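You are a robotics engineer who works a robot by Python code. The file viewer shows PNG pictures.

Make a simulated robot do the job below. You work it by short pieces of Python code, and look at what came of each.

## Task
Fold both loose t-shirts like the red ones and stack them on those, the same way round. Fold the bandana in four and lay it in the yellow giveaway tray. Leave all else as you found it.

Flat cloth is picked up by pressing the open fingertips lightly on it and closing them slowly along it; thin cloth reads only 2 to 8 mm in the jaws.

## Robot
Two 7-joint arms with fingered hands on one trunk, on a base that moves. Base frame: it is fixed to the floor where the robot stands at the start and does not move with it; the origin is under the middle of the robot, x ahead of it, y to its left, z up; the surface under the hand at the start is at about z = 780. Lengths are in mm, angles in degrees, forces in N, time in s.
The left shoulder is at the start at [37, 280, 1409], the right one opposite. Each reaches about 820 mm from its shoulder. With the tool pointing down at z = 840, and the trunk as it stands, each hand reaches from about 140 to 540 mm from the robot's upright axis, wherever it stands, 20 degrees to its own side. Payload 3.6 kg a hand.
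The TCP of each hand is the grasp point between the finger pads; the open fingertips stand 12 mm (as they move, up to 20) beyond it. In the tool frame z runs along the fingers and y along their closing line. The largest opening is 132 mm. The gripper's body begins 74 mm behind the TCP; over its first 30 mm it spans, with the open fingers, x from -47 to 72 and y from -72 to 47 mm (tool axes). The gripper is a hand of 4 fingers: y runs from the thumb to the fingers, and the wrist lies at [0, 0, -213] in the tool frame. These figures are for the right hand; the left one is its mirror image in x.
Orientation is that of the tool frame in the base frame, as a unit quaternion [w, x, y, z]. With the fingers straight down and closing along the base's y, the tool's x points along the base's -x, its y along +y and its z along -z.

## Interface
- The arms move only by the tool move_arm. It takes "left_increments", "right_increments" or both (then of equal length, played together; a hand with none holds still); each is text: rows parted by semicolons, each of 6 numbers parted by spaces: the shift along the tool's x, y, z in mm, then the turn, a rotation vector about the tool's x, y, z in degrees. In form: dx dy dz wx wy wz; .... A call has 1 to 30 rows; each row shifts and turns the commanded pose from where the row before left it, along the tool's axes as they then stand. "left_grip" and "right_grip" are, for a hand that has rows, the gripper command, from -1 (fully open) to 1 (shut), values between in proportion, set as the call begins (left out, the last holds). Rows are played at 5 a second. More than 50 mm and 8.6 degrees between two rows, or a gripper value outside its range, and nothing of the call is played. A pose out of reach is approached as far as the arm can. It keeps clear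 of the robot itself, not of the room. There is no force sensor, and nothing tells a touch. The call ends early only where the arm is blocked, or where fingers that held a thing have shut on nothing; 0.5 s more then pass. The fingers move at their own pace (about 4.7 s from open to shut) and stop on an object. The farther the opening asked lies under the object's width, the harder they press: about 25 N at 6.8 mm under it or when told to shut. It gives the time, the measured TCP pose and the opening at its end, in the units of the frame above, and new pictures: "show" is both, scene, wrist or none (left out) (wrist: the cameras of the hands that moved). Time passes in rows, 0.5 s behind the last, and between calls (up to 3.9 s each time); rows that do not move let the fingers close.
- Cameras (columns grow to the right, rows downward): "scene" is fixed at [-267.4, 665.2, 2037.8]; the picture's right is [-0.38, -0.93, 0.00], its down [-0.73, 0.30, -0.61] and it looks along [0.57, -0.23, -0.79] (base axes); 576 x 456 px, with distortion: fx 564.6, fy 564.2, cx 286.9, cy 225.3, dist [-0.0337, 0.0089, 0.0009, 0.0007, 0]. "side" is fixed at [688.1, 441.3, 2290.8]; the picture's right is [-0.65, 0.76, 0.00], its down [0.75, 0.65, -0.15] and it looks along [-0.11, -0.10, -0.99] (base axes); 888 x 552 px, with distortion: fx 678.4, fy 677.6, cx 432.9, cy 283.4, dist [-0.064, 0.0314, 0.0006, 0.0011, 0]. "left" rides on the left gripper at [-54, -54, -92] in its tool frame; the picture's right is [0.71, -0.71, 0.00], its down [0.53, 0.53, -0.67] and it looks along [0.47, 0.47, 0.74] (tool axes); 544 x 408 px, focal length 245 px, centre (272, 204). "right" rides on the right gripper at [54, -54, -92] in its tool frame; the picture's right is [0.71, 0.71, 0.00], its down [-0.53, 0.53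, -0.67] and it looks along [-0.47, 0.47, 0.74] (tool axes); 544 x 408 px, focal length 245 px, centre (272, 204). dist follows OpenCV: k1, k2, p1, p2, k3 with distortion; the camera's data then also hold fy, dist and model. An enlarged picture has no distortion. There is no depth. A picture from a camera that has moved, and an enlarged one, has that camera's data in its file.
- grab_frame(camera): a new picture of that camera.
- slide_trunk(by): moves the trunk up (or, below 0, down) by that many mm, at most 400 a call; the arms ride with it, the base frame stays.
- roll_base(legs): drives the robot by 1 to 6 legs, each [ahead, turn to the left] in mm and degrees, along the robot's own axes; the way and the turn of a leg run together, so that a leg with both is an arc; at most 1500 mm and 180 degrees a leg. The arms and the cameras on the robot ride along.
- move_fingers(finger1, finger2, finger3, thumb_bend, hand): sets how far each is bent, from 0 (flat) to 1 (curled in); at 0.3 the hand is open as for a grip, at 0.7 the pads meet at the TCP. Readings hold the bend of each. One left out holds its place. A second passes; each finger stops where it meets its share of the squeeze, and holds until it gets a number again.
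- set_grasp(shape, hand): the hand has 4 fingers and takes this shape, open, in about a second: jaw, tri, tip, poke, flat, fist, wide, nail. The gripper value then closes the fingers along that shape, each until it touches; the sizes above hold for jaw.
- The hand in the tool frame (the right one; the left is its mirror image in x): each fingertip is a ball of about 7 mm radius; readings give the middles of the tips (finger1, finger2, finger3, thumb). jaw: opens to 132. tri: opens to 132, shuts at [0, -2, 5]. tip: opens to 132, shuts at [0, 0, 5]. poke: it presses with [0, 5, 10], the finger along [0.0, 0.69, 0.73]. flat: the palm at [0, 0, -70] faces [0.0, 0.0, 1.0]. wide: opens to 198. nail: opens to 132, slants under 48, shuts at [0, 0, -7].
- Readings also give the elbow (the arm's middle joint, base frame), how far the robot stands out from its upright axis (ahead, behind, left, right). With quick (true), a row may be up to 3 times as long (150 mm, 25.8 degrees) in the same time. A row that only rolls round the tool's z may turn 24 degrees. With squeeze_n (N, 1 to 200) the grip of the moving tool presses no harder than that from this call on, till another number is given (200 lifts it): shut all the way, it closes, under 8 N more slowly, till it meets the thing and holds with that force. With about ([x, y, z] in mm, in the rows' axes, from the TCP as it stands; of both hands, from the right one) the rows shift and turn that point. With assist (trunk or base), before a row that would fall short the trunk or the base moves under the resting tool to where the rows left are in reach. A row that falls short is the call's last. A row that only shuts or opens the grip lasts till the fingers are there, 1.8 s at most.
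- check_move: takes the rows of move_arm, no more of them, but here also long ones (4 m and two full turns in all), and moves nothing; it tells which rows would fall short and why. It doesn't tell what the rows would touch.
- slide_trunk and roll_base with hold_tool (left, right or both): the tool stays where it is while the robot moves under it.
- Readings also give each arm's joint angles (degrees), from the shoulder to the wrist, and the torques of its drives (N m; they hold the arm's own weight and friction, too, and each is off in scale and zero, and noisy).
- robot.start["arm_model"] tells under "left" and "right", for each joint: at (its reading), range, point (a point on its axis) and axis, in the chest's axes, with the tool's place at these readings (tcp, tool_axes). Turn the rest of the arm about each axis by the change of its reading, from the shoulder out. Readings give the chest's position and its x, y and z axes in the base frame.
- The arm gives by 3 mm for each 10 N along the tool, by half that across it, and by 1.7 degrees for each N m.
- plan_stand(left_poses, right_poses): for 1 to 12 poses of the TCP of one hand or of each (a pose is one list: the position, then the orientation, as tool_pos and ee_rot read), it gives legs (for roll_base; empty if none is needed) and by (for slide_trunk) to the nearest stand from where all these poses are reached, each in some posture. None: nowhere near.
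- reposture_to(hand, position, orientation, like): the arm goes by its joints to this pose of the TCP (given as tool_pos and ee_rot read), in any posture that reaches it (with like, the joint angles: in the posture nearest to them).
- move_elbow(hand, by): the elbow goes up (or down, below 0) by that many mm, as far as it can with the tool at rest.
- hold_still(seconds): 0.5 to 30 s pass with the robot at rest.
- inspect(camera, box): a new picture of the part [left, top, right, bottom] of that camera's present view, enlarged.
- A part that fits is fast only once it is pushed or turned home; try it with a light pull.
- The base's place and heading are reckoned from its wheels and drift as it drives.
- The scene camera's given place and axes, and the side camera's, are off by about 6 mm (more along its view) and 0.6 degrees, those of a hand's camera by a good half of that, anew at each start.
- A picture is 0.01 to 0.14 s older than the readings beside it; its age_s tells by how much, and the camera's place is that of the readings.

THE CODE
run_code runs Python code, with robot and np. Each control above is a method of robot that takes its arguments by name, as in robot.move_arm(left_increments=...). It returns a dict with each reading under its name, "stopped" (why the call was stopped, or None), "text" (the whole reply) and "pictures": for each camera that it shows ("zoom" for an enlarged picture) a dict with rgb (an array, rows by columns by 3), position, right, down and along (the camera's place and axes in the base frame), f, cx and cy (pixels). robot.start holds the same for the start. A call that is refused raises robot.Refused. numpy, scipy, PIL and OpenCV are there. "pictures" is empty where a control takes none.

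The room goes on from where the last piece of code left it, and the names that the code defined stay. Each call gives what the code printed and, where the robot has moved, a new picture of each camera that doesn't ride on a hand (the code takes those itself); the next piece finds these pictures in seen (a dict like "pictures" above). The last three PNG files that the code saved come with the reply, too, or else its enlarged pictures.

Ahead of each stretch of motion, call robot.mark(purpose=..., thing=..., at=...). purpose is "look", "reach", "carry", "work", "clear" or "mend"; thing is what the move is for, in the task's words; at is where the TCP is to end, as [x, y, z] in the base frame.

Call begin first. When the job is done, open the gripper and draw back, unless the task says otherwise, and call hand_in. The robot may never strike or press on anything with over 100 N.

Request:
begin()

```text
The code runs in /workdir/runs/start0.
time: 0.0
left_tool_pos: [481.6, 221.8, 1043.2]
left_ee_rot: [0.003, 0.0, 1.0, -0.003]
left_finger_gap: 131.8
left_shape: jaw
left_bend: [0.3, 0.3, 0.3, 0.3]
left_fingertips: [[-73.1, -0.6, 5.4], [0.1, 72.7, 4.9], [73.0, 0.5, 4.6], [-0.4, -72.2, 4.9]]
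left_joint angles: [56.7, 43.8, -64.5, 88.5, -109.8, 82.9, -36.7]
left_joint torques: [9.3, 6.28, 3.95, 2.86, 0.09, -0.18, -0.12]
left_elbow: [287.0, 434.9, 1301.1]
right_tool_pos: [451.0, -139.8, 1017.2]
right_ee_rot: [-0.003, 0.001, 1.0, -0.002]
right_finger_gap: 131.8
right_shape: jaw
right_bend: [0.3, 0.3, 0.3, 0.3]
right_fingertips: [[72.1, 0.0, 5.3], [-0.2, 71.3, 5.1], [-72.0, -0.3, 4.8], [-0.1, -73.0, 3.8]]
right_joint angles: [32.9, 7.9, -24.5, 87.0, 22.9, -111.5, -53.9]
right_joint torques: [11.29, 0.19, 2.17, 5.04, 0.02, 0.0, 0.03]
right_elbow: [219.1, -294.1, 1152.9]
trunk travel left (down, up): [-676.0, 0.0]
robot x, y, heading: [0.6, 1.7, 0.2]
stands out: [560.0, 250.0, 500.0, 360.0]
chest position: [1.0, 0.1, 1398.6]
chest axes: [[1.0, 0.0, -0.0002], [0.0, 1.0, 0.0], [0.0002, 0.0, 1.0]]
at 0 s; pictures: scene, side
```

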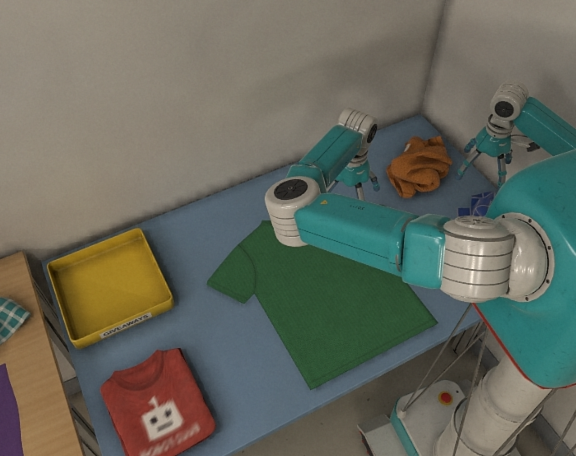

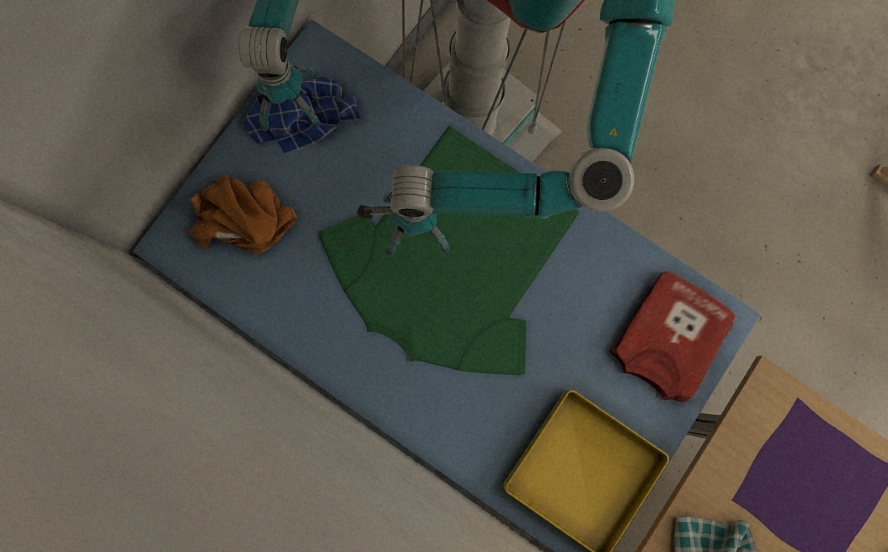

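```python
import numpy as np, cv2, json
from PIL import Image
print(robot.start.keys())
for k,v in robot.start.items():
    if k not in ('pictures','text'): print(k, v)
for k,p in robot.start['pictures'].items():
    print(k, {kk:(vv if kk!='rgb' else vv.shape) for kk,vv in p.items()})
z1=robot.inspect(camera='side', box=[590,250,770,420])
z2=robot.inspect(camera='side', box=[170,50,380,270])
z3=robot.inspect(camera='side', box=[300,110,600,390])
for i,z in enumerate([z1,z2,z3]):
    p=z['pictures']['zoom']; print({kk:(vv if kk!='rgb' else vv.shape) for kk,vv in p.items()})
    Image.fromarray(p['rgb']).save(f'z{i}.png')
```

```text
dict_keys(['stopped', 'text', 'time', 'left_tool_pos', 'left_ee_rot', 'left_finger_gap', 'left_shape', 'left_bend', 'left_fingertips', 'left_joint angles', 'left_joint torques', 'left_elbow', 'right_tool_pos', 'right_ee_rot', 'right_finger_gap', 'right_shape', 'right_bend', 'right_fingertips', 'right_joint angles', 'right_joint torques', 'right_elbow', 'trunk travel left (down, up)', 'robot x, y, heading', 'stands out', 'chest position', 'chest axes', 'pictures', 'arm_model'])
stopped None
time 0.0
left_tool_pos [481.6, 221.8, 1043.2]
left_ee_rot [0.003, 0.0, 1.0, -0.003]
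left_finger_gap 131.8
left_shape jaw
left_bend [0.3, 0.3, 0.3, 0.3]
left_fingertips [[-73.1, -0.6, 5.4], [0.1, 72.7, 4.9], [73.0, 0.5, 4.6], [-0.4, -72.2, 4.9]]
left_joint angles [56.7, 43.8, -64.5, 88.5, -109.8, 82.9, -36.7]
left_joint torques [9.3, 6.28, 3.95, 2.86, 0.09, -0.18, -0.12]
left_elbow [287.0, 434.9, 1301.1]
right_tool_pos [451.0, -139.8, 1017.2]
right_ee_rot [-0.003, 0.001, 1.0, -0.002]
right_finger_gap 131.8
right_shape jaw
right_bend [0.3, 0.3, 0.3, 0.3]
right_fingertips [[72.1, 0.0, 5.3], [-0.2, 71.3, 5.1], [-72.0, -0.3, 4.8], [-0.1, -73.0, 3.8]]
right_joint angles [32.9, 7.9, -24.5, 87.0, 22.9, -111.5, -53.9]
right_joint torques [11.29, 0.19, 2.17, 5.04, 0.02, 0.0, 0.03]
right_elbow [219.1, -294.1, 1152.9]
trunk travel left (down, up) [-676.0, 0.0]
robot x, y, heading [0.6, 1.7, 0.2]
stands out [560.0, 250.0, 500.0, 360.0]
chest position [1.0, 0.1, 1398.6]
chest axes [[1.0, 0.0, -0.0002], [0.0, 1.0, 0.0], [0.0002, 0.0, 1.0]]
arm_model {'left': {'at': [56.68, 43.8, -64.46, 88.55, -109.82, 82.92, -36.7], 'range': [[-66.0, 170.0], [-23.0, 147.0], [-147.0, 147.0], [2.0, 144.0], [-164.0, 164.0], [-115.0, 115.0], [-172.0, 172.0]], 'point': [[18.7, 214.6, 1.5], [35.5, 279.9, 10.2], [105.5, 333.5, -21.3], [285.5, 435.1, -97.8], [361.5, 378.9, -118.0], [477.7, 222.9, -140.4], [478.2, 222.6, -195.4]], 'axis': [[0.0003, -0.9553, -0.2955], [0.5486, -0.247, 0.7988], [-0.7474, -0.5731, 0.3361], [-0.3334, -0.114, -0.9359], [-0.5934, 0.7967, 0.1143], [0.8023, 0.597, 0.0038], [-0.0084, 0.005, 1.0]], 'slides': [False, False, False, False, False, False, False], 'tcp': [479.5, 221.8, -353.3], 'tool_axes': [[-1.0, 0.0008, -0.0084], [0.0009, 1.0, -0.005], [0.0084, -0.005, -1.0]]}, 'right': {'at': [32.88, 7.86, -24.52, 86.97, 22.86, -111.46, -53.91], 'range': [[-66.0, 170.0],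 [-23.0, 147.0], [-147.0, 147.0], [2.0, 144.0], [-164.0, 164.0], [-115.0, 115.0], [-172.0, 172.0]], 'point': [[18.7, -214.6, 1.5], [29.7, -281.7, 4.6], [79.9, -290.1, -74.0], [218.3, -293.6, -245.4], [302.3, -246.5, -237.2], [450.0, -139.1, -166.6], [449.8, -139.3, -221.6]], 'axis': [[-0.0003, -0.9553, 0.2955], [-0.8393, -0.1604, -0.5195], [0.5365, -0.0899, -0.8391], [0.4283, -0.8277, 0.3626], [0.7544, 0.5484, 0.3607], [0.5879, -0.8089, 0.0002], [-0.0044, -0.0034, -1.0]], 'slides': [False, False, False, False, False, False, False], 'tcp': [449.1, -139.9, -379.5], 'tool_axes': [[-1.0, 0.0015, 0.0044], [0.0015, 1.0, -0.0034], [-0.0044, -0.0034, -1.0]]}}
scene {'position': array([-267.4,  665.2, 2037.8]), 'right': array([-0.3772, -0.9261,  0.    ]), 'down': array([-0.7304,  0.2975, -0.6148]), 'along': array([ 0.5694, -0.2319, -0.7887]), 'f': 564.6, 'cx': 286.9, 'cy': 225.3, 'fy': 564.2, 'dist': array([-0.0337,  0.0089,  0.0009,  0.0007,  0.    ]), 'model': 'radial', 'age_s': 0.022, 'rgb': (456, 576, 3)}
right {'position': array([ 397.2, -193.4, 1109.4]), 'right': array([-0.706 ,  0.7082,  0.003 ]), 'down': array([0.531 , 0.5266, 0.6639]), 'along': array([ 0.4686,  0.4704, -0.7478]), 'f': 244.8, 'cx': 272.0, 'cy': 204.0, 'age_s': 0.02, 'rgb': (408, 544, 3)}
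left {'position': array([ 534.8,  168.3, 1135.9]), 'right': array([-0.7078, -0.7064, -0.0021]), 'down': array([-0.5298,  0.5289,  0.663 ]), 'along': array([-0.4671,  0.4703, -0.7487]), 'f': 244.8, 'cx': 272.0, 'cy': 204.0, 'age_s': 0.02, 'rgb': (408, 544, 3)}
side {'position': array([ 688.1,  441.3, 2290.8]), 'right': array([-0.6549,  0.7557,  0.    ]), 'down': array([ 0.7473,  0.6476, -0.1489]), 'along': array([-0.1126, -0.0975, -0.9888]), 'f': 678.4, 'cx': 432.9, 'cy': 283.4, 'fy': 677.6, 'dist': array([-0.064 ,  0.0314,  0.0006,  0.0011,  0.    ]), 'model': 'radial', 'age_s': 0.025, 'rgb': (552, 888, 3)}
{'position': array([ 688.1,  441.3, 2290.8]), 'right': array([-0.6549,  0.7557,  0.    ]), 'down': array([ 0.7473,  0.6476, -0.1489]), 'along': array([-0.1126, -0.0975, -0.9888]), 'f': 2158.3, 'cx': -350.6, 'cy': 107.9, 'age_s': 0.025, 'rgb': (549, 888, 3)}
{'position': array([ 688.1,  441.3, 2290.8]), 'right': array([-0.6549,  0.7557,  0.    ]), 'down': array([ 0.7473,  0.6476, -0.1489]), 'along': array([-0.1126, -0.0975, -0.9888]), 'f': 1661.6, 'cx': 836.4, 'cy': 582.3, 'age_s': 0.025, 'rgb': (549, 888, 3)}
{'position': array([ 688.1,  441.3, 2290.8]), 'right': array([-0.6549,  0.7557,  0.    ]), 'down': array([ 0.7473,  0.6476, -0.1489]), 'along': array([-0.1126, -0.0975, -0.9888]), 'f': 1320.8, 'cx': 410.5, 'cy': 340.6, 'age_s': 0.025, 'rgb': (549, 888, 3)}
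at 0 s; pictures: z0.png, z1.png, z2.png
```

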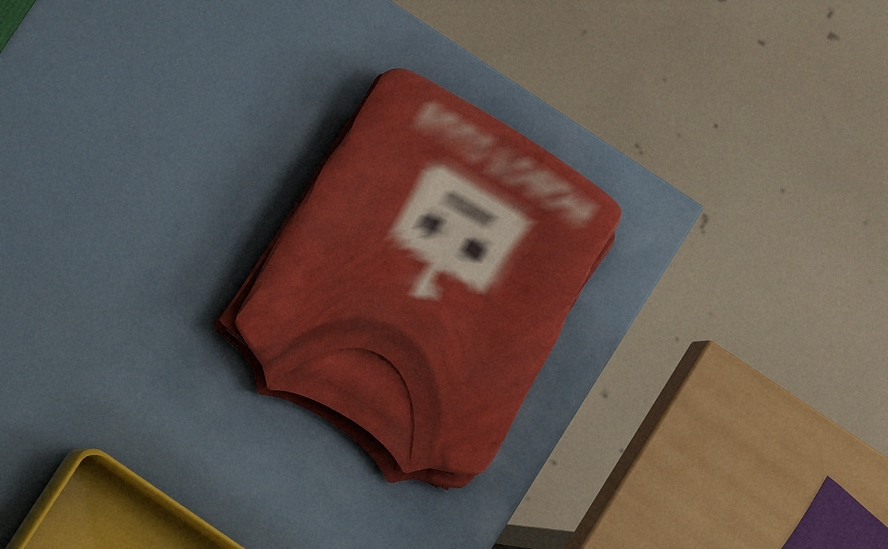

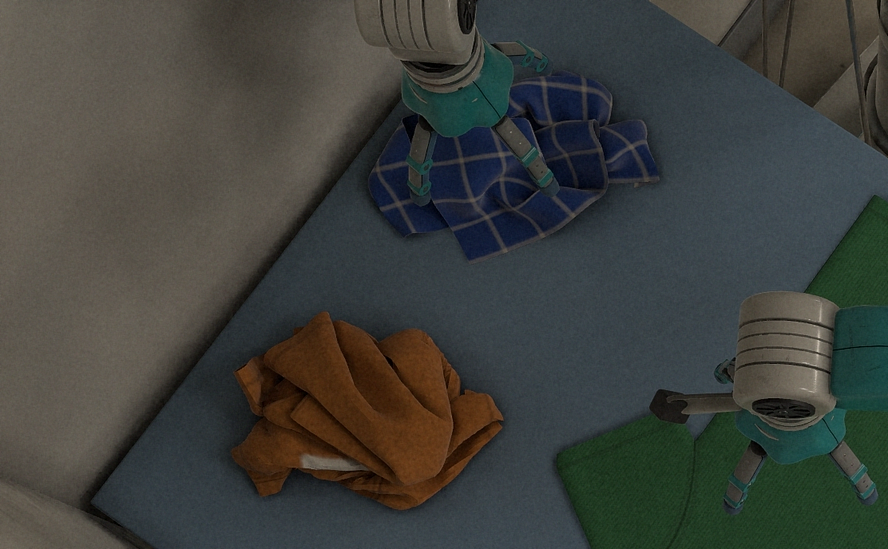

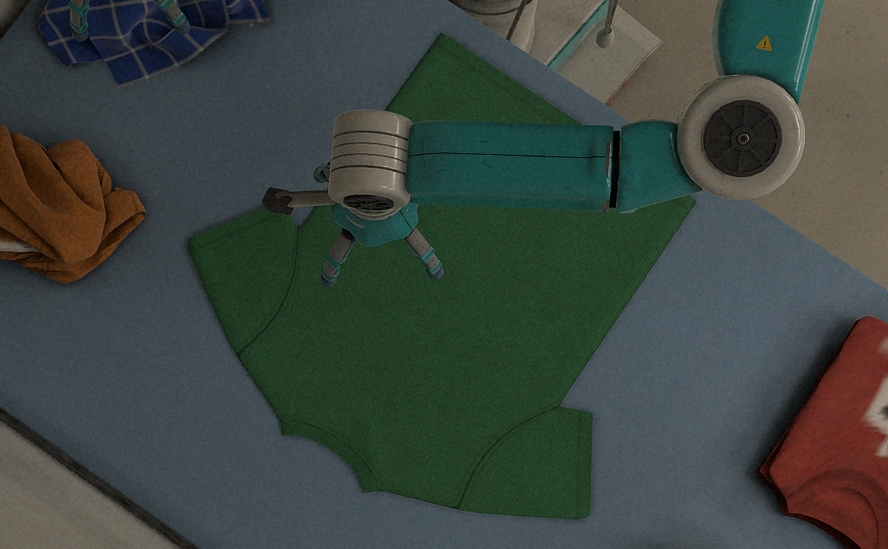

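```python
from scipy.spatial.transform import Rotation as Rot
def proj(p, P):
    P=np.asarray(P,float); d=P-p['position']
    x=d@p['right']; y=d@p['down']; z=d@p['along']
    x=x/z; y=y/z
    if 'dist' in p and p.get('dist') is not None:
        k1,k2,p1,p2,k3=p['dist']; r2=x*x+y*y
        s=1+k1*r2+k2*r2*r2+k3*r2**3
        x,y=x*s+2*p1*x*y+p2*(r2+2*x*x), y*s+p1*(r2+2*y*y)+2*p2*x*y
    u=p['cx']+p['f']*x; v=p['cy']+p.get('fy',p['f'])*y
    u=np.where(z>0,u,-1e4)
    return np.stack([u,v],-1)
def ray(p,u,v):
    x=(u-p['cx'])/p['f']; y=(v-p['cy'])/p.get('fy',p['f'])
    if 'dist' in p and p.get('dist') is not None:
        K=np.array([[p['f'],0,p['cx']],[0,p['fy'],p['cy']],[0,0,1]])
        x,y=cv2.undistortPoints(np.array([[[u,v]]],float),K,np.array(p['dist'],float))[0,0]
    d=x*p['right']+y*p['down']+p['along']; return d/np.linalg.norm(d)
def hit(p,u,v,z=780):
    d=ray(p,u,v); t=(z-p['position'][2])/d[2]; return p['position']+t*d
def tri(*obs):
    A=np.zeros((3,3)); b=np.zeros(3)
    for p,u,v in obs:
        d=ray(p,u,v); M=np.eye(3)-np.outer(d,d); A+=M; b+=M@p['position']
    X=np.linalg.solve(A,b)
    return X,[float(np.linalg.norm(np.cross(X-p['position'],ray(p,u,v)))) for p,u,v in obs]
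def ortho(p,xr=(150,1000),yr=(-400,1200),z=780,s=0.8,grid=100,gain=1.5):
    # picture: up = +x, left = +y
    H=int((xr[1]-xr[0])*s); W=int((yr[1]-yr[0])*s)
    X=xr[1]-(np.arange(H)+.5)/s; Y=yr[1]-(np.arange(W)+.5)/s
    XX,YY=np.meshgrid(X,Y,indexing='ij')
    uv=proj(p,np.stack([XX,YY,np.full_like(XX,z)],-1)).astype(np.float32)
    im=cv2.remap(np.ascontiguousarray(p['rgb']),uv[...,0],uv[...,1],cv2.INTER_CUBIC)
    im=np.clip(im.astype(float)*gain,0,255).astype(np.uint8)
    if grid:
        ov=im.copy()
        for x in range(int(np.ceil(xr[0]/grid))*grid,int(xr[1])+1,grid):
            r=int((xr[1]-x)*s); cv2.line(ov,(0,r),(W,r),(255,255,255),1)
        for y in range(int(np.ceil(yr[0]/grid))*grid,int(yr[1])+1,grid):
            c=int((yr[1]-y)*s); cv2.line(ov,(c,0),(c,H),(255,255,255),1)
        im=cv2.addWeighted(ov,0.25,im,0.75,0)
        for x in range(int(np.ceil(xr[0]/grid))*grid,int(xr[1])+1,grid):
            r=int((xr[1]-x)*s); cv2.putText(im,str(x),(2,r-2),cv2.FONT_HERSHEY_SIMPLEX,0.4,(255,255,0),1)
        for y in range(int(np.ceil(yr[0]/grid))*grid,int(yr[1])+1,grid):
            c=int((yr[1]-y)*s); cv2.putText(im,str(y),(c+2,12),cv2.FONT_HERSHEY_SIMPLEX,0.4,(255,255,0),1)
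    return im
def save(im,name): Image.fromarray(im).save(name+'.png')
S0=robot.start['pictures']
save(ortho(S0['side']),'o_side'); save(ortho(S0['scene']),'o_scene')
save(np.hstack([S0['left']['rgb'],S0['right']['rgb']]),'w')
for a,b in [((760,318),None),((133,252),(423,114)),((311,20),None)]:
    print(hit(S0['side'],*a))
print(tri((S0['side'],133,252),(S0['scene'],423,114)))
print(tri((S0['side'],526,374),(S0['scene'],207,284)))
print(tri((S0['side'],526,320),(S0['scene'],246,303)))
print(tri((S0['side'],578,210),(S0['scene'],311,389)))
print(tri((S0['side'],450,127),(S0['scene'],438,323)))
```

```text
[ 91.27912006 903.1985846  780.        ]
[ 912.1909476  -276.60348985  780.        ]
[ 221.2755491  -354.34507189  780.        ]
(array([ 908.80269089, -291.51846814,  778.04721292]), [13.39162846055248, 13.391628460552552])
(array([533.88447939, 571.44939907, 791.75054139]), [8.397916964117154, 8.397916964117472])
(array([442.36148299, 496.011312  , 791.52313596]), [7.636101617511679, 7.636101617511691])
(array([172.17741012, 429.73618048, 792.21152062]), [2.7467867084218, 2.746786708421837])
(array([209.8288504 ,  75.10068506, 789.89047368]), [7.060911857201946, 7.060911857201996])
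at 0 s; pictures: o_side.png, o_scene.png, w.png
```

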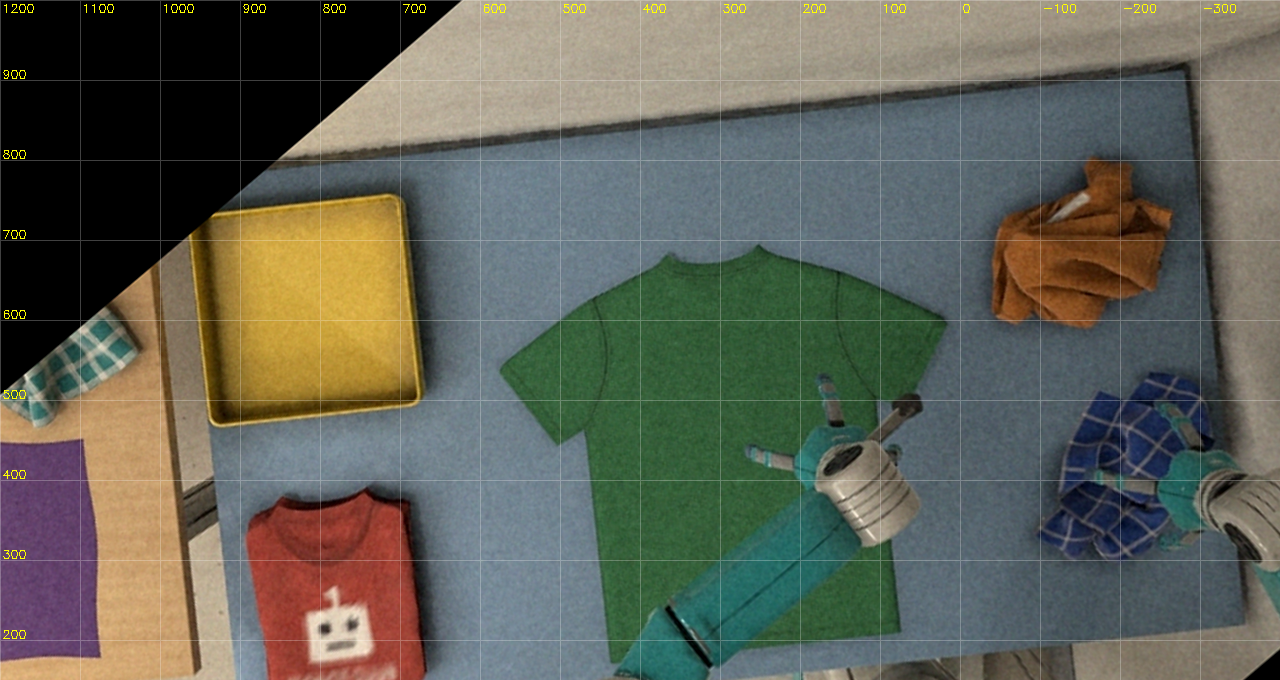

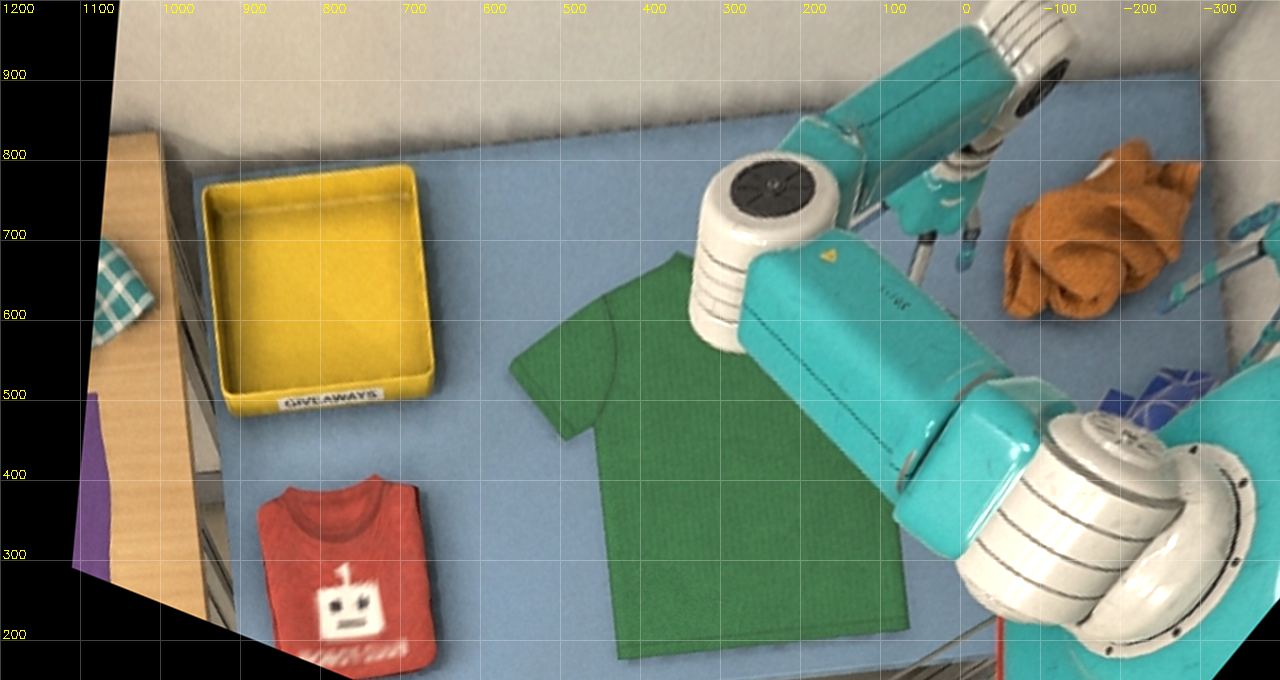

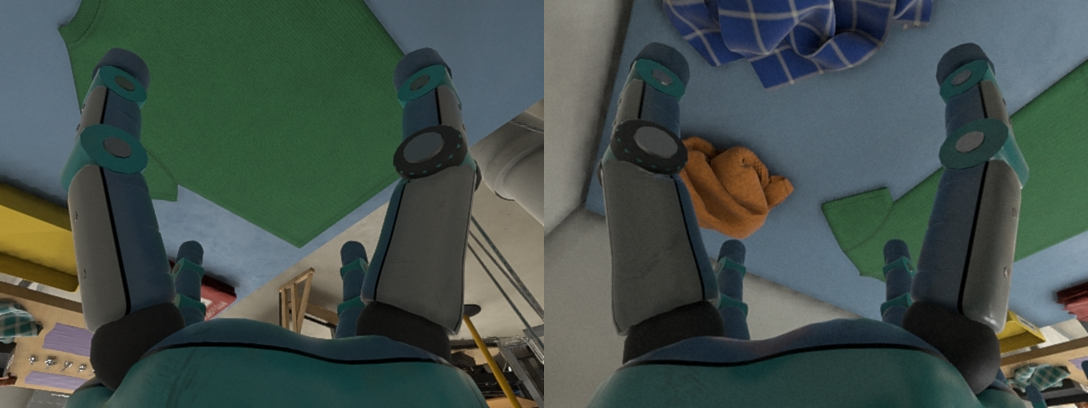

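```python
def zoom(cam,box,name=None,gain=1.4):
    p=robot.inspect(camera=cam,box=list(box))['pictures']['zoom']
    if name: save(np.clip(p['rgb']*float(gain),0,255).astype(np.uint8),name)
    return p
zr=zoom('scene',[90,340,230,456],'a')
zo=zoom('scene',[370,120,490,220],'b')
zb=zoom('scene',[340,290,576,456],'c')
for p in (zr,zo): print({kk:(vv if kk!='rgb' else vv.shape) for kk,vv in p.items()})
```

```text
{'position': array([-267.4,  665.2, 2037.8]), 'right': array([-0.3772, -0.9261,  0.    ]), 'down': array([-0.7304,  0.2975, -0.6148]), 'along': array([ 0.5694, -0.2319, -0.7887]), 'f': 2176.6, 'cx': 780.9, 'cy': -443.1, 'age_s': 0.022, 'rgb': (454, 576, 3)}
{'position': array([-267.4,  665.2, 2037.8]), 'right': array([-0.3772, -0.9261,  0.    ]), 'down': array([-0.7304,  0.2975, -0.6148]), 'along': array([ 0.5694, -0.2319, -0.7887]), 'f': 2547.8, 'cx': -360.2, 'cy': 478.1, 'age_s': 0.022, 'rgb': (454, 576, 3)}
at 0 s; pictures: a.png, b.png, c.png
```

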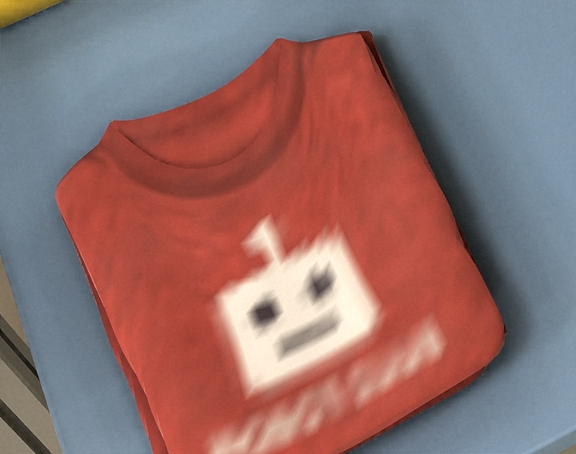

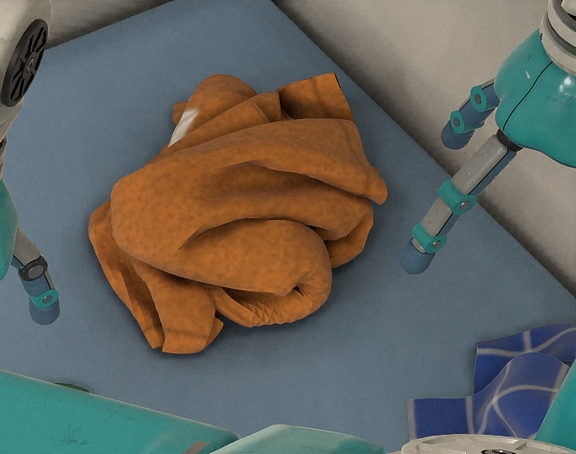

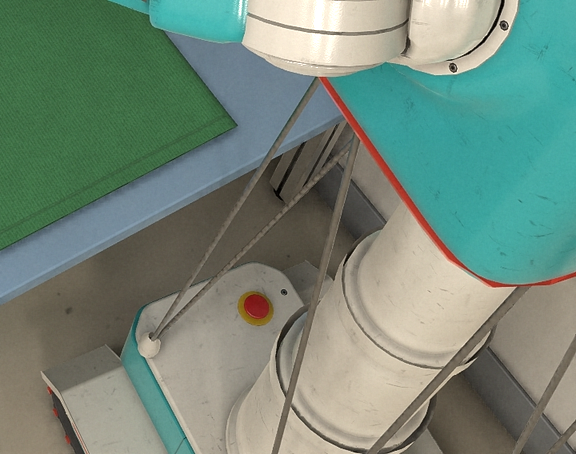

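```python
import time
zs=zoom('side',[590,250,770,420]); 
print('neck L',tri((zs,410,472),(zr,113,121)))
print('neck R',tri((zs,268,390),(zr,279,39)))
print('eye L',tri((zs,473,249),(zr,264,313)))
print('eye R',tri((zs,430,223),(zr,320,285)))
zbase=zoom('side',[380,0,600,180],'a',1.8)
print({kk:(vv if kk!='rgb' else vv.shape) for kk,vv in zbase.items()})
print('rod foot',tri((S0['side'],533,129),(zb,150,345)))
print('base corner',tri((S0['side'],560,129),(zb,42,376)))
q=[0,0,1,0]
for x in (560,620,680,740,800):
    r=robot.plan_stand(left_poses=[[x,280,790]+q])
    print(x,r['text'])
for x in (600,680,760):
    r=robot.check_move(left_increments=f"{-(x-481.6)} 0 253 0 0 0")
    print(x,r['text'])
```

```text
neck L (array([371.84389501, 838.05340815, 819.37392092]), [6.64887357461557, 6.648873574615326])
neck R (array([389.88123461, 734.10761477, 811.90023851]), [6.037756728665921, 6.0377567286660625])
eye L (array([225.76829438, 780.33205825, 820.82787263]), [4.257140831266941, 4.257140831267168])
eye R (array([230.17545564, 747.59685219, 818.73790102]), [4.3686462104784685, 4.368646210478706])
{'position': array([ 688.1,  441.3, 2290.8]), 'right': array([-0.6549,  0.7557,  0.    ]), 'down': array([ 0.7473,  0.6476, -0.1489]), 'along': array([-0.1126, -0.0975, -0.9888]), 'f': 2025.6, 'cx': 271.3, 'cy': 859.1, 'age_s': 0.025, 'rgb': (549, 888, 3)}
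rod foot (array([ 61.30143272, 227.96418081, 711.5223934 ]), [8.2821628054731, 8.282162805473213])
base corner (array([ 53.3830803 , 319.55963262, 775.6798421 ]), [43.33621548953214, 43.33621548953225])
560 legs: [[75.0, 0.0]]
by: -300.0
620 legs: [[75.0, 0.0], [0.0, -15.0]]
by: -200.0
680 legs: [[75.0, 0.0], [0.0, -15.0]]
by: -400.0
740 legs: [[75.0, 0.0], [0.0, -30.0]]
by: -400.0
800 legs: [[0.0, 45.0], [106.1, 0.0], [0.0, -105.0]]
by: -300.0
600 left hand would fall short: row 1 (row 1: the arm is stretched; short by 108.0 mm and 0.0 degrees; the last pose is in reach with the trunk moved by -200.0 mm; with assist the robot looks for a place from which the rows are in reach)
left fingertips at the last pose, as now bent (base frame): [[674.0, 220.0, 788.0], [601.0, 293.0, 787.0], [528.0, 221.0, 787.0], [601.0, 147.0, 788.0]]
680 left hand would fall short: row 1 (row 1: the arm is stretched; short by 170.0 mm and 0.0 degrees; the last pose is in reach with the trunk moved by -500.0 mm; with assist the robot looks for a place from which the rows are in reach)
left fingertips at the last pose, as now bent (base frame): [[754.0, 220.0, 789.0], [681.0, 293.0, 788.0], [608.0, 220.0, 788.0], [681.0, 147.0, 789.0]]
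760 left hand would fall short: row 1 (row 1: the arm is stretched; short by 234.0 mm and 0.0 degrees; no clear posture reaches the last pose from here; it does with the base 200.0 mm ahead and 0.0 to the left and the trunk moved by -300.0; with assist the robot looks for a place from which the rows are in reach)
left fingertips at the last pose, as now bent (base frame): [[834.0, 220.0, 790.0], [761.0, 293.0, 789.0], [688.0, 220.0, 788.0], [761.0, 147.0, 789.0]]
at 0 s; pictures: scene, side, a.png
```

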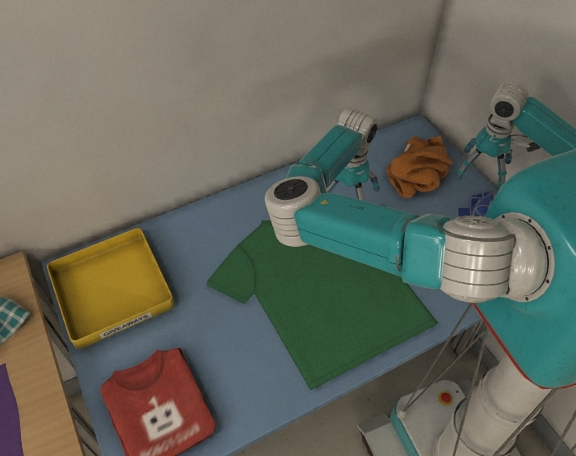

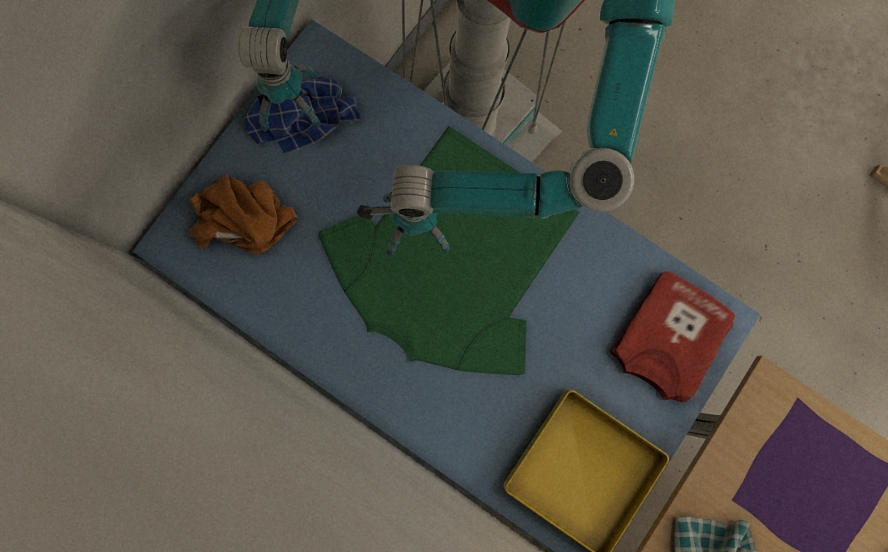

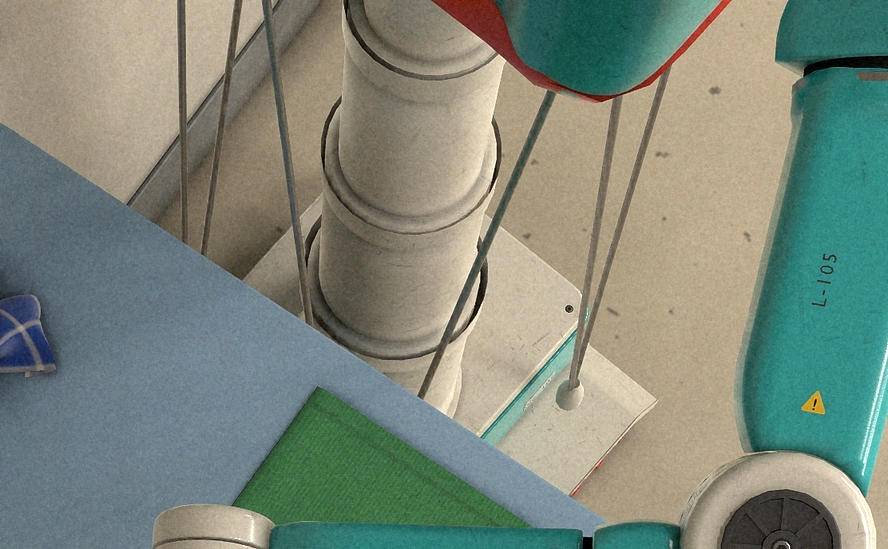

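```python
for z in (0,150,200,250,300):
    print(z,'fender corner',hit(zbase,657,402,z).round(),'anchor',hit(zbase,570,395,z).round(),'body rear',hit(zbase,580,293,z).round(),'| scene fender',hit(zb,42,376,z).round(),hit(zb,108,345,z).round(),'anchor',hit(zb,150,345,z).round(), 'skirt',hit(zbase,155,222,z).round(),hit(zbase,320,8,z).round())
for x in (640,660,700,720):
    r=robot.check_move(left_increments=f"{-(x-481.6)} 58 253 0 0 0")
    print(x,r['text'].split('\n')[0])
for x,y in ((660,80),(620,80),(580,80),(540,80),(230,180),(230,0),(230,-150),(180,180)):
    r=robot.check_move(left_increments=f"{-(x-481.6)} {y-221.8} 253 0 0 0")
    print(x,y,r['text'].split('\n')[0])
print({k:v for k,v in r.items() if k!='text'})
```

```text
0 fender corner [-285.  202.    0.] anchor [-225.  119.    0.] body rear [-331.   46.    0.] | scene fender [260. 178.   0.] [264.  65.   0.] anchor [240.   6.   0.] skirt [ -66. -397.    0.] [-406. -428.    0.]
150 fender corner [-222.  218.  150.] anchor [-165.  140.  150.] body rear [-264.   72.  150.] | scene fender [221. 214. 150.] [225. 109. 150.] anchor [203.  55. 150.] skirt [ -17. -342.  150.] [-334. -371.  150.]
200 fender corner [-200.  223.  200.] anchor [-145.  147.  200.] body rear [-242.   81.  200.] | scene fender [208. 226. 200.] [212. 124. 200.] anchor [190.  71. 200.] skirt [  -0. -324.  200.] [-310. -352.  200.]
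250 fender corner [-179.  228.  250.] anchor [-125.  154.  250.] body rear [-220.   89.  250.] | scene fender [195. 238. 250.] [199. 139. 250.] anchor [178.  87. 250.] skirt [  16. -305.  250.] [-287. -333.  250.]
300 fender corner [-158.  233.  300.] anchor [-105.  161.  300.] body rear [-197.   98.  300.] | scene fender [182. 250. 300.] [186. 153. 300.] anchor [166. 103. 300.] skirt [  33. -287.  300.] [-263. -314.  300.]
640 left hand would fall short: row 1 (row 1: the arm is stretched; short by 139.0 mm and 0.0 degrees; the last pose is in reach with the trunk moved by -300.0 mm; with assist the robot looks for a place from which the rows are in reach)
660 left hand would fall short: row 1 (row 1: the arm is stretched; short by 155.0 mm and 0.0 degrees; the last pose is in reach with the trunk moved by -350.0 mm; with assist the robot looks for a place from which the rows are in reach)
700 left hand would fall short: row 1 (row 1: the arm is stretched; short by 187.0 mm and 0.0 degrees; no clear posture reaches the last pose from here; it does with the base 100.0 mm ahead and 0.0 to the left and the trunk moved by -300.0; with assist the robot looks for a place from which the rows are in reach)
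720 left hand would fall short: row 1 (row 1: the arm is stretched; short by 203.0 mm and 0.0 degrees; no clear posture reaches the last pose from here; it does with the base 200.0 mm ahead and 0.0 to the left and the trunk moved by -150.0; with assist the robot looks for a place from which the rows are in reach)
660 80 left hand would fall short: row 1 (row 1: the arm is stretched; short by 183.0 mm and 0.0 degrees; no clear posture reaches the last pose from here; it does with the base 100.0 mm ahead and 0.0 to the left and the trunk moved by -300.0; with assist the robot looks for a place from which the rows are in reach)
620 80 left hand would fall short: row 1 (row 1: the arm is stretched; short by 152.0 mm and 0.0 degrees; the last pose is in reach with the trunk moved by -350.0 mm; with assist the robot looks for a place from which the rows are in reach)
580 80 left hand would fall short: row 1 (row 1: the arm is stretched; short by 122.0 mm and 0.0 degrees; the last pose is in reach with the trunk moved by -250.0 mm; with assist the robot looks for a place from which the rows are in reach)
540 80 left hand would fall short: row 1 (row 1: the arm is stretched; short by 91.0 mm and 0.0 degrees; the last pose is in reach with the trunk moved by -250.0 mm; with assist the robot looks for a place from which the rows are in reach)
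230 180 every row is in reach
230 0 every row is in reach
230 -150 left hand would fall short: row 1 (row 1: the arm would meet the robot's body; short by 117.0 mm and 0.0 degrees; no clear posture reaches the last pose from here; with assist the robot looks for a place from which the rows are in reach)
180 180 every row is in reach
{'stopped': None, 'every row is in reach': '', 'left fingertips at the last pose, as now bent (base frame)': [[254.0, 179.0, 785.0], [181.0, 252.0, 784.0], [108.0, 179.0, 784.0], [181.0, 106.0, 785.0]], 'pictures': {}}
at 0 s; pictures: scene, side
```

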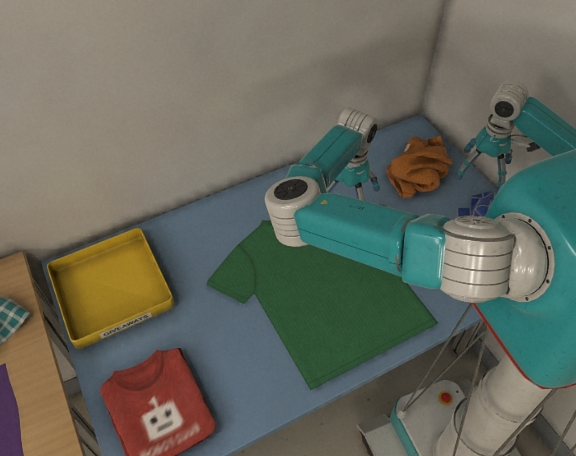

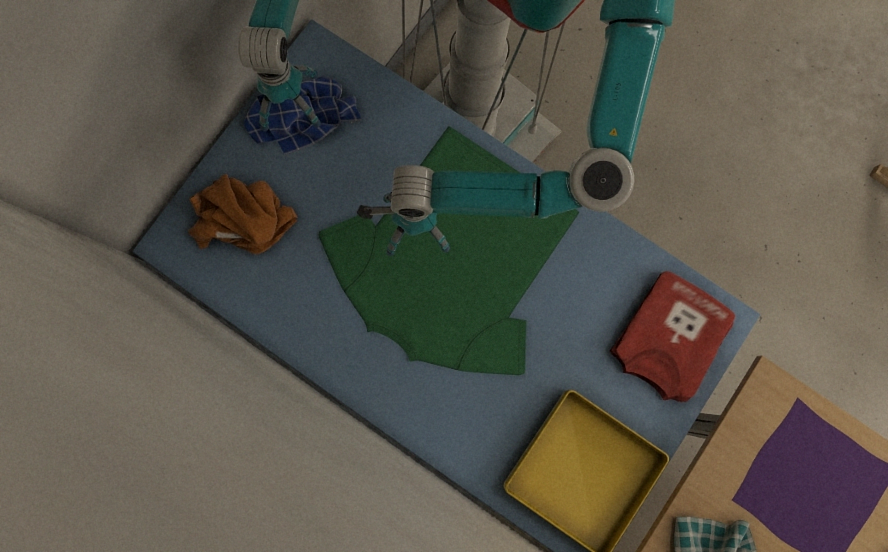

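```python
from scipy.optimize import least_squares
AM=robot.start['arm_model']
def rodr(a,t):
    a=np.asarray(a,float); a=a/np.linalg.norm(a); K=np.array([[0,-a[2],a[1]],[a[2],0,-a[0]],[-a[1],a[0],0]])
    return np.eye(3)+np.sin(t)*K+(1-np.cos(t))*K@K
def fk(h,q,pts=False):
    m=AM[h]; R=np.eye(3); t=np.zeros(3); P=[]
    for i in range(7):
        p=np.array(m['point'][i]); P.append(R@p+t)
        Ri=rodr(m['axis'][i],np.radians(q[i]-m['at'][i])); ti=p-Ri@p
        t=R@ti+t; R=R@Ri
    pos=R@np.array(m['tcp'])+t; Rt=R@np.array(m['tool_axes']).T
    return (pos,Rt,np.array(P)) if pts else (pos,Rt)
def Rdown(yaw=0):   # tool down; yaw about base z (0: closing line along base y)
    return Rot.from_euler('z',yaw,degrees=True).as_matrix()@np.diag([-1.,1,-1])
def ik(h,pos,R,q0=None,w=0.02):
    m=AM[h]; lo,hi=np.array(m['range']).T; q0=np.array(m['at'] if q0 is None else q0,float)
    def f(q):
        p,Rt=fk(h,q); return np.r_[p-pos,200*Rot.from_matrix(Rt@R.T).as_rotvec(),w*(q-q0)]
    s=least_squares(f,np.clip(q0,lo+1.1,hi-1.1),bounds=(lo+1,hi-1)); return s.x,np.linalg.norm(s.fun[:6])
for dz in (250,350):
  for x,y in ((230,100),(230,170),(260,170),(300,170),(230,30),(585,74),(585,-274),(600,0)):
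    q,e=ik('right',np.array([x,y,785-1398.6+dz]),Rdown(0))
    print(dz,x,y,q.round(),round(e,1),fk('right',q,True)[2][3].round())
# chest rim
print(tri((zbase,603,100),(zb,320,78)),tri((zbase,603,100),(zb,487,288)))
for z in (1000,1100,1200): print(z,hit(zbase,603,100,z).round(),hit(zbase,550,92,z).round(),hit(zbase,668,70,z).round(),hit(zb,487,288,z).round(),hit(zb,320,78,z).round())
```

```text
250 230 100 [  34.  -13.  -63.   92.   27. -114.   -7.] 0.0 [ 185. -170. -244.]
250 230 170 [  47.  -22.  -66.   73.   36. -103.   -1.] 0.0 [ 207. -115. -194.]
250 260 170 [  49.  -22.  -62.   69.   35. -102.   -6.] 0.0 [ 214. -113. -187.]
250 300 170 [ 54. -22. -58.  61.  37. -99. -11.] 0.0 [ 227. -109. -170.]
250 230 30 [  36.    1.  -66.  108.   37. -114.    0.] 0.0 [ 213. -243. -246.]
250 585 74 [ 80. -13. -66.  11.  72. -66. -51.] 48.4 [ 292. -114.  -67.]
250 585 -274 [ 53.  18. -16.  47.  30. -95. -77.] 0.0 [ 300. -326. -151.]
250 600 0 [ 78.  -8. -56.  11.  64. -70. -58.] 32.2 [ 309. -144.  -68.]
350 230 100 [  60.   -8.  -63.  100.   57. -114.   15.] 0.0 [ 278. -166. -153.]
350 230 170 [  60.  -22.  -59.   81.   47. -114.    6.] 0.0 [ 240. -102. -148.]
350 260 170 [  60.  -22.  -55.   77.   44. -113.    0.] 0.0 [ 241. -103. -146.]
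350 300 170 [  62.  -22.  -50.   70.   41. -112.   -7.] 0.0 [ 247. -101. -137.]
350 230 30 [  59.    4.  -65.  115.   63. -114.   20.] 0.0 [ 297. -231. -156.]
350 585 74 [ 90. -12. -56.  11.  69. -78. -52.] 34.7 [ 301. -108.  -16.]
350 585 -274 [  57.   21.  -13.   58.   33. -110.  -73.] 0.0 [ 313. -338. -124.]
350 600 0 [ 87.  -7. -38.  11.  52. -83. -59.] 18.6 [ 318. -139.  -16.]
(array([  79.20900315,  173.38745499, 1159.94568232]), [5.8071706113171615, 5.807170611317133]) (array([-48.59474399,  92.17876025, 968.72704181]), [46.211281891768714, 46.211281891768735])
1000 [  -4.  142. 1000.] [  16.  111. 1000.] [ -50.  161. 1000.] [ -69.   61. 1000.] [ 141.   76. 1000.]
1100 [  50.  165. 1100.] [  68.  136. 1100.] [   8.  183. 1100.] [ -88.  120. 1100.] [ 102.  133. 1100.]
1200 [ 104.  188. 1200.] [ 120.  162. 1200.] [  65.  205. 1200.] [-108.  178. 1200.] [  62.  190. 1200.]
at 0 s; pictures: none, as the robot has not moved
```

```python
def q2R(q): return Rot.from_quat([q[1],q[2],q[3],q[0]]).as_matrix()
def R2q(R):
    x,y,z,w=Rot.from_matrix(R).as_quat(); return [float(w),float(x),float(y),float(z)]
ST=dict(robot.start)
def pose(h): return np.array(ST[h+'_tool_pos'],float), q2R(ST[h+'_ee_rot'])
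def rows_from(p,R,poses):
    out=[]
    for p2,R2 in poses:
        d=R.T@(np.asarray(p2)-p); w=np.degrees(Rot.from_matrix(R.T@R2).as_rotvec())
        out.append(np.r_[d,w]); p,R=np.asarray(p2,float),R2
    return out
def fmt(rows): return '; '.join(' '.join(f'{x:.3f}' for x in r) for r in rows)
p,R=pose('right')
for z in (1085,1135):
  for x in (230,270,310):
    res=[]
    for y in (60,90,120,150,180):
        r=robot.check_move(right_increments=fmt(rows_from(p,R,[([x,-100,z],Rdown(0)),([x,y,z],Rdown(0))])),left_increments=fmt(rows_from(*pose('left'),[([560,330,z],Rdown(0)),([560,330,z],Rdown(0))])))
        t=r['text']; res.append((y,'ok' if 'fall short' not in t else t[t.find('('):][:75]))
    print(z,x,res)
save(ortho(S0['side'],xr=(-900,400),yr=(-600,1600),z=0,s=0.5),'a')
```

```text
1085 230 [(60, 'ok'), (90, 'ok'), (120, 'ok'), (150, "(row 2: the arm would meet the robot's body; short by 24.0 mm and 0.0 degre"), (180, "(row 2: the arm would meet the robot's body; short by 54.0 mm and 0.0 degre")]
1085 270 [(60, 'ok'), (90, 'ok'), (120, 'ok'), (150, "(row 2: the arm would meet the robot's body; short by 16.0 mm and 0.0 degre"), (180, "(row 2: the arm would meet the robot's body; short by 47.0 mm and 0.0 degre")]
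1085 310 [(60, 'ok'), (90, 'ok'), (120, 'ok'), (150, "(row 2: the arm would meet the robot's body; short by 15.0 mm and 0.0 degre"), (180, "(row 2: the arm would meet the robot's body; short by 45.0 mm and 0.0 degre")]
1135 230 [(60, 'ok'), (90, 'ok'), (120, 'ok'), (150, "(row 2: the arm would meet the robot's body; short by 20.0 mm and 0.0 degre"), (180, "(row 2: the arm would meet the robot's body; short by 51.0 mm and 0.0 degre")]
1135 270 [(60, 'ok'), (90, 'ok'), (120, 'ok'), (150, "(row 2: the arm would meet the robot's body; short by 11.0 mm and 0.0 degre"), (180, "(row 2: the arm would meet the robot's body; short by 42.0 mm and 0.0 degre")]
1135 310 [(60, 'ok'), (90, 'ok'), (120, 'ok'), (150, "(row 2: the arm would meet the robot's body; short by 9.0 mm and 0.0 degree"), (180, "(row 2: the arm would meet the robot's body; short by 38.0 mm and 0.0 degre")]
at 0 s; pictures: scene, side, a.png
```

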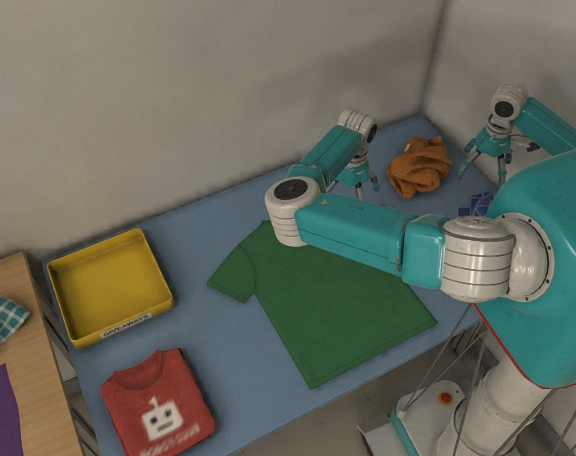

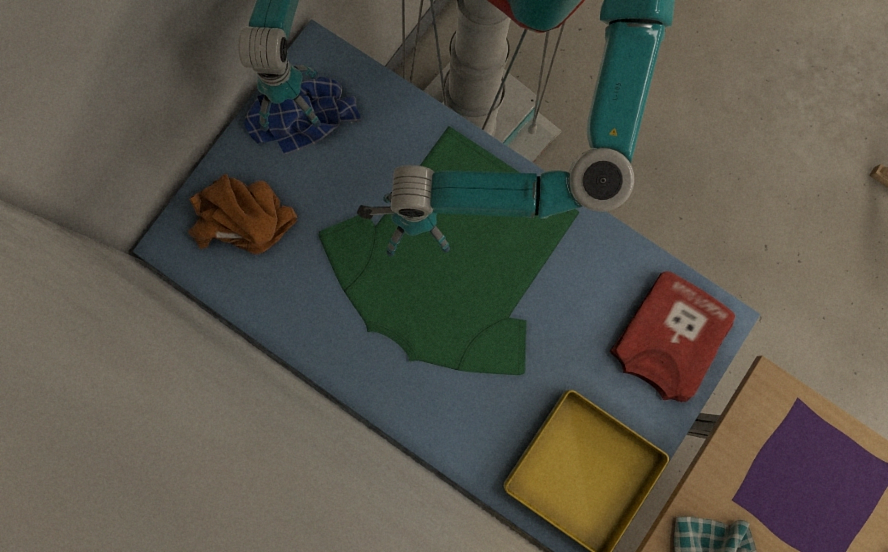

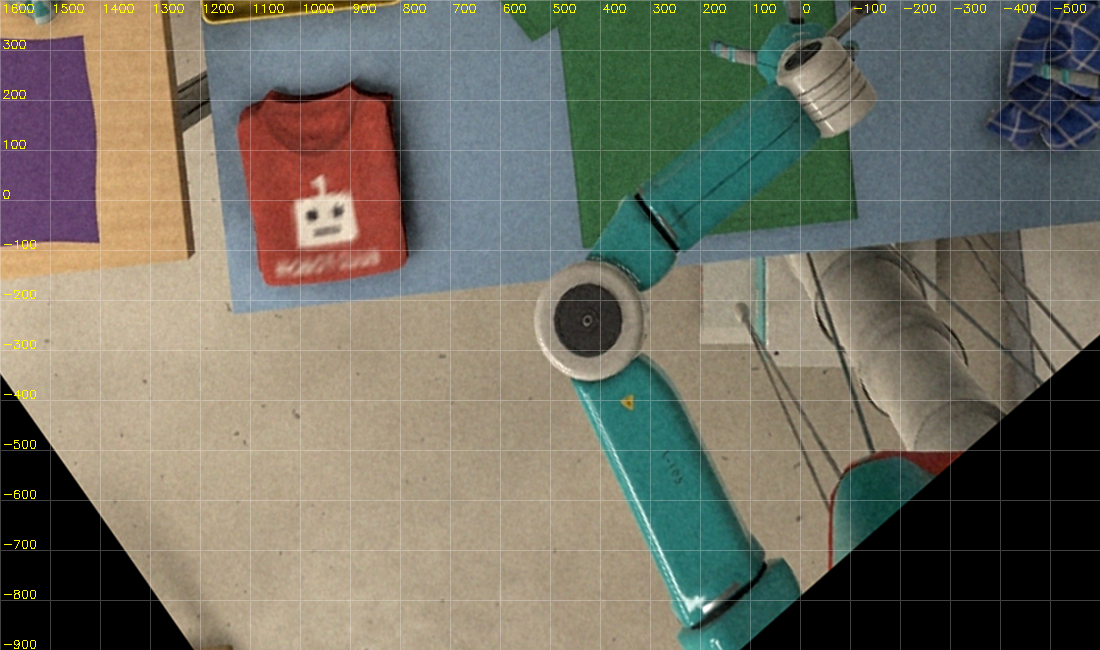

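```python
def big(p,name,k=2,gain=1.4,pts=None):
    im=cv2.resize(np.clip(p['rgb']*float(gain),0,255).astype(np.uint8),None,fx=k,fy=k,interpolation=cv2.INTER_CUBIC)
    if pts is not None:
        for P in pts:
            u,v=proj(p,np.asarray(P,float)); cv2.circle(im,(int((u+.5)*k),int((v+.5)*k)),3,(255,0,255),-1)
    if name: save(im,name)
    return im
def tips(h,st=None):
    st=st or ST; return np.array(st[h+'_tool_pos'])+np.array(st[h+'_fingertips'])@q2R(st[h+'_ee_rot']).T
big(S0['left'],'a'); big(S0['right'],'b')
zh=zoom('side',[220,50,480,270])
big(zh,'c',1.5,1.6,np.r_[tips('left'),tips('right')])
print({kk:(vv if kk!='rgb' else vv.shape) for kk,vv in zh.items()})
```

```text
{'position': array([ 688.1,  441.3, 2290.8]), 'right': array([-0.6549,  0.7557,  0.    ]), 'down': array([ 0.7473,  0.6476, -0.1489]), 'along': array([-0.1126, -0.0975, -0.9888]), 'f': 1666.7, 'cx': 651.1, 'cy': 582.4, 'age_s': 0.025, 'rgb': (549, 888, 3)}
at 0 s; pictures: a.png, b.png, c.png
```

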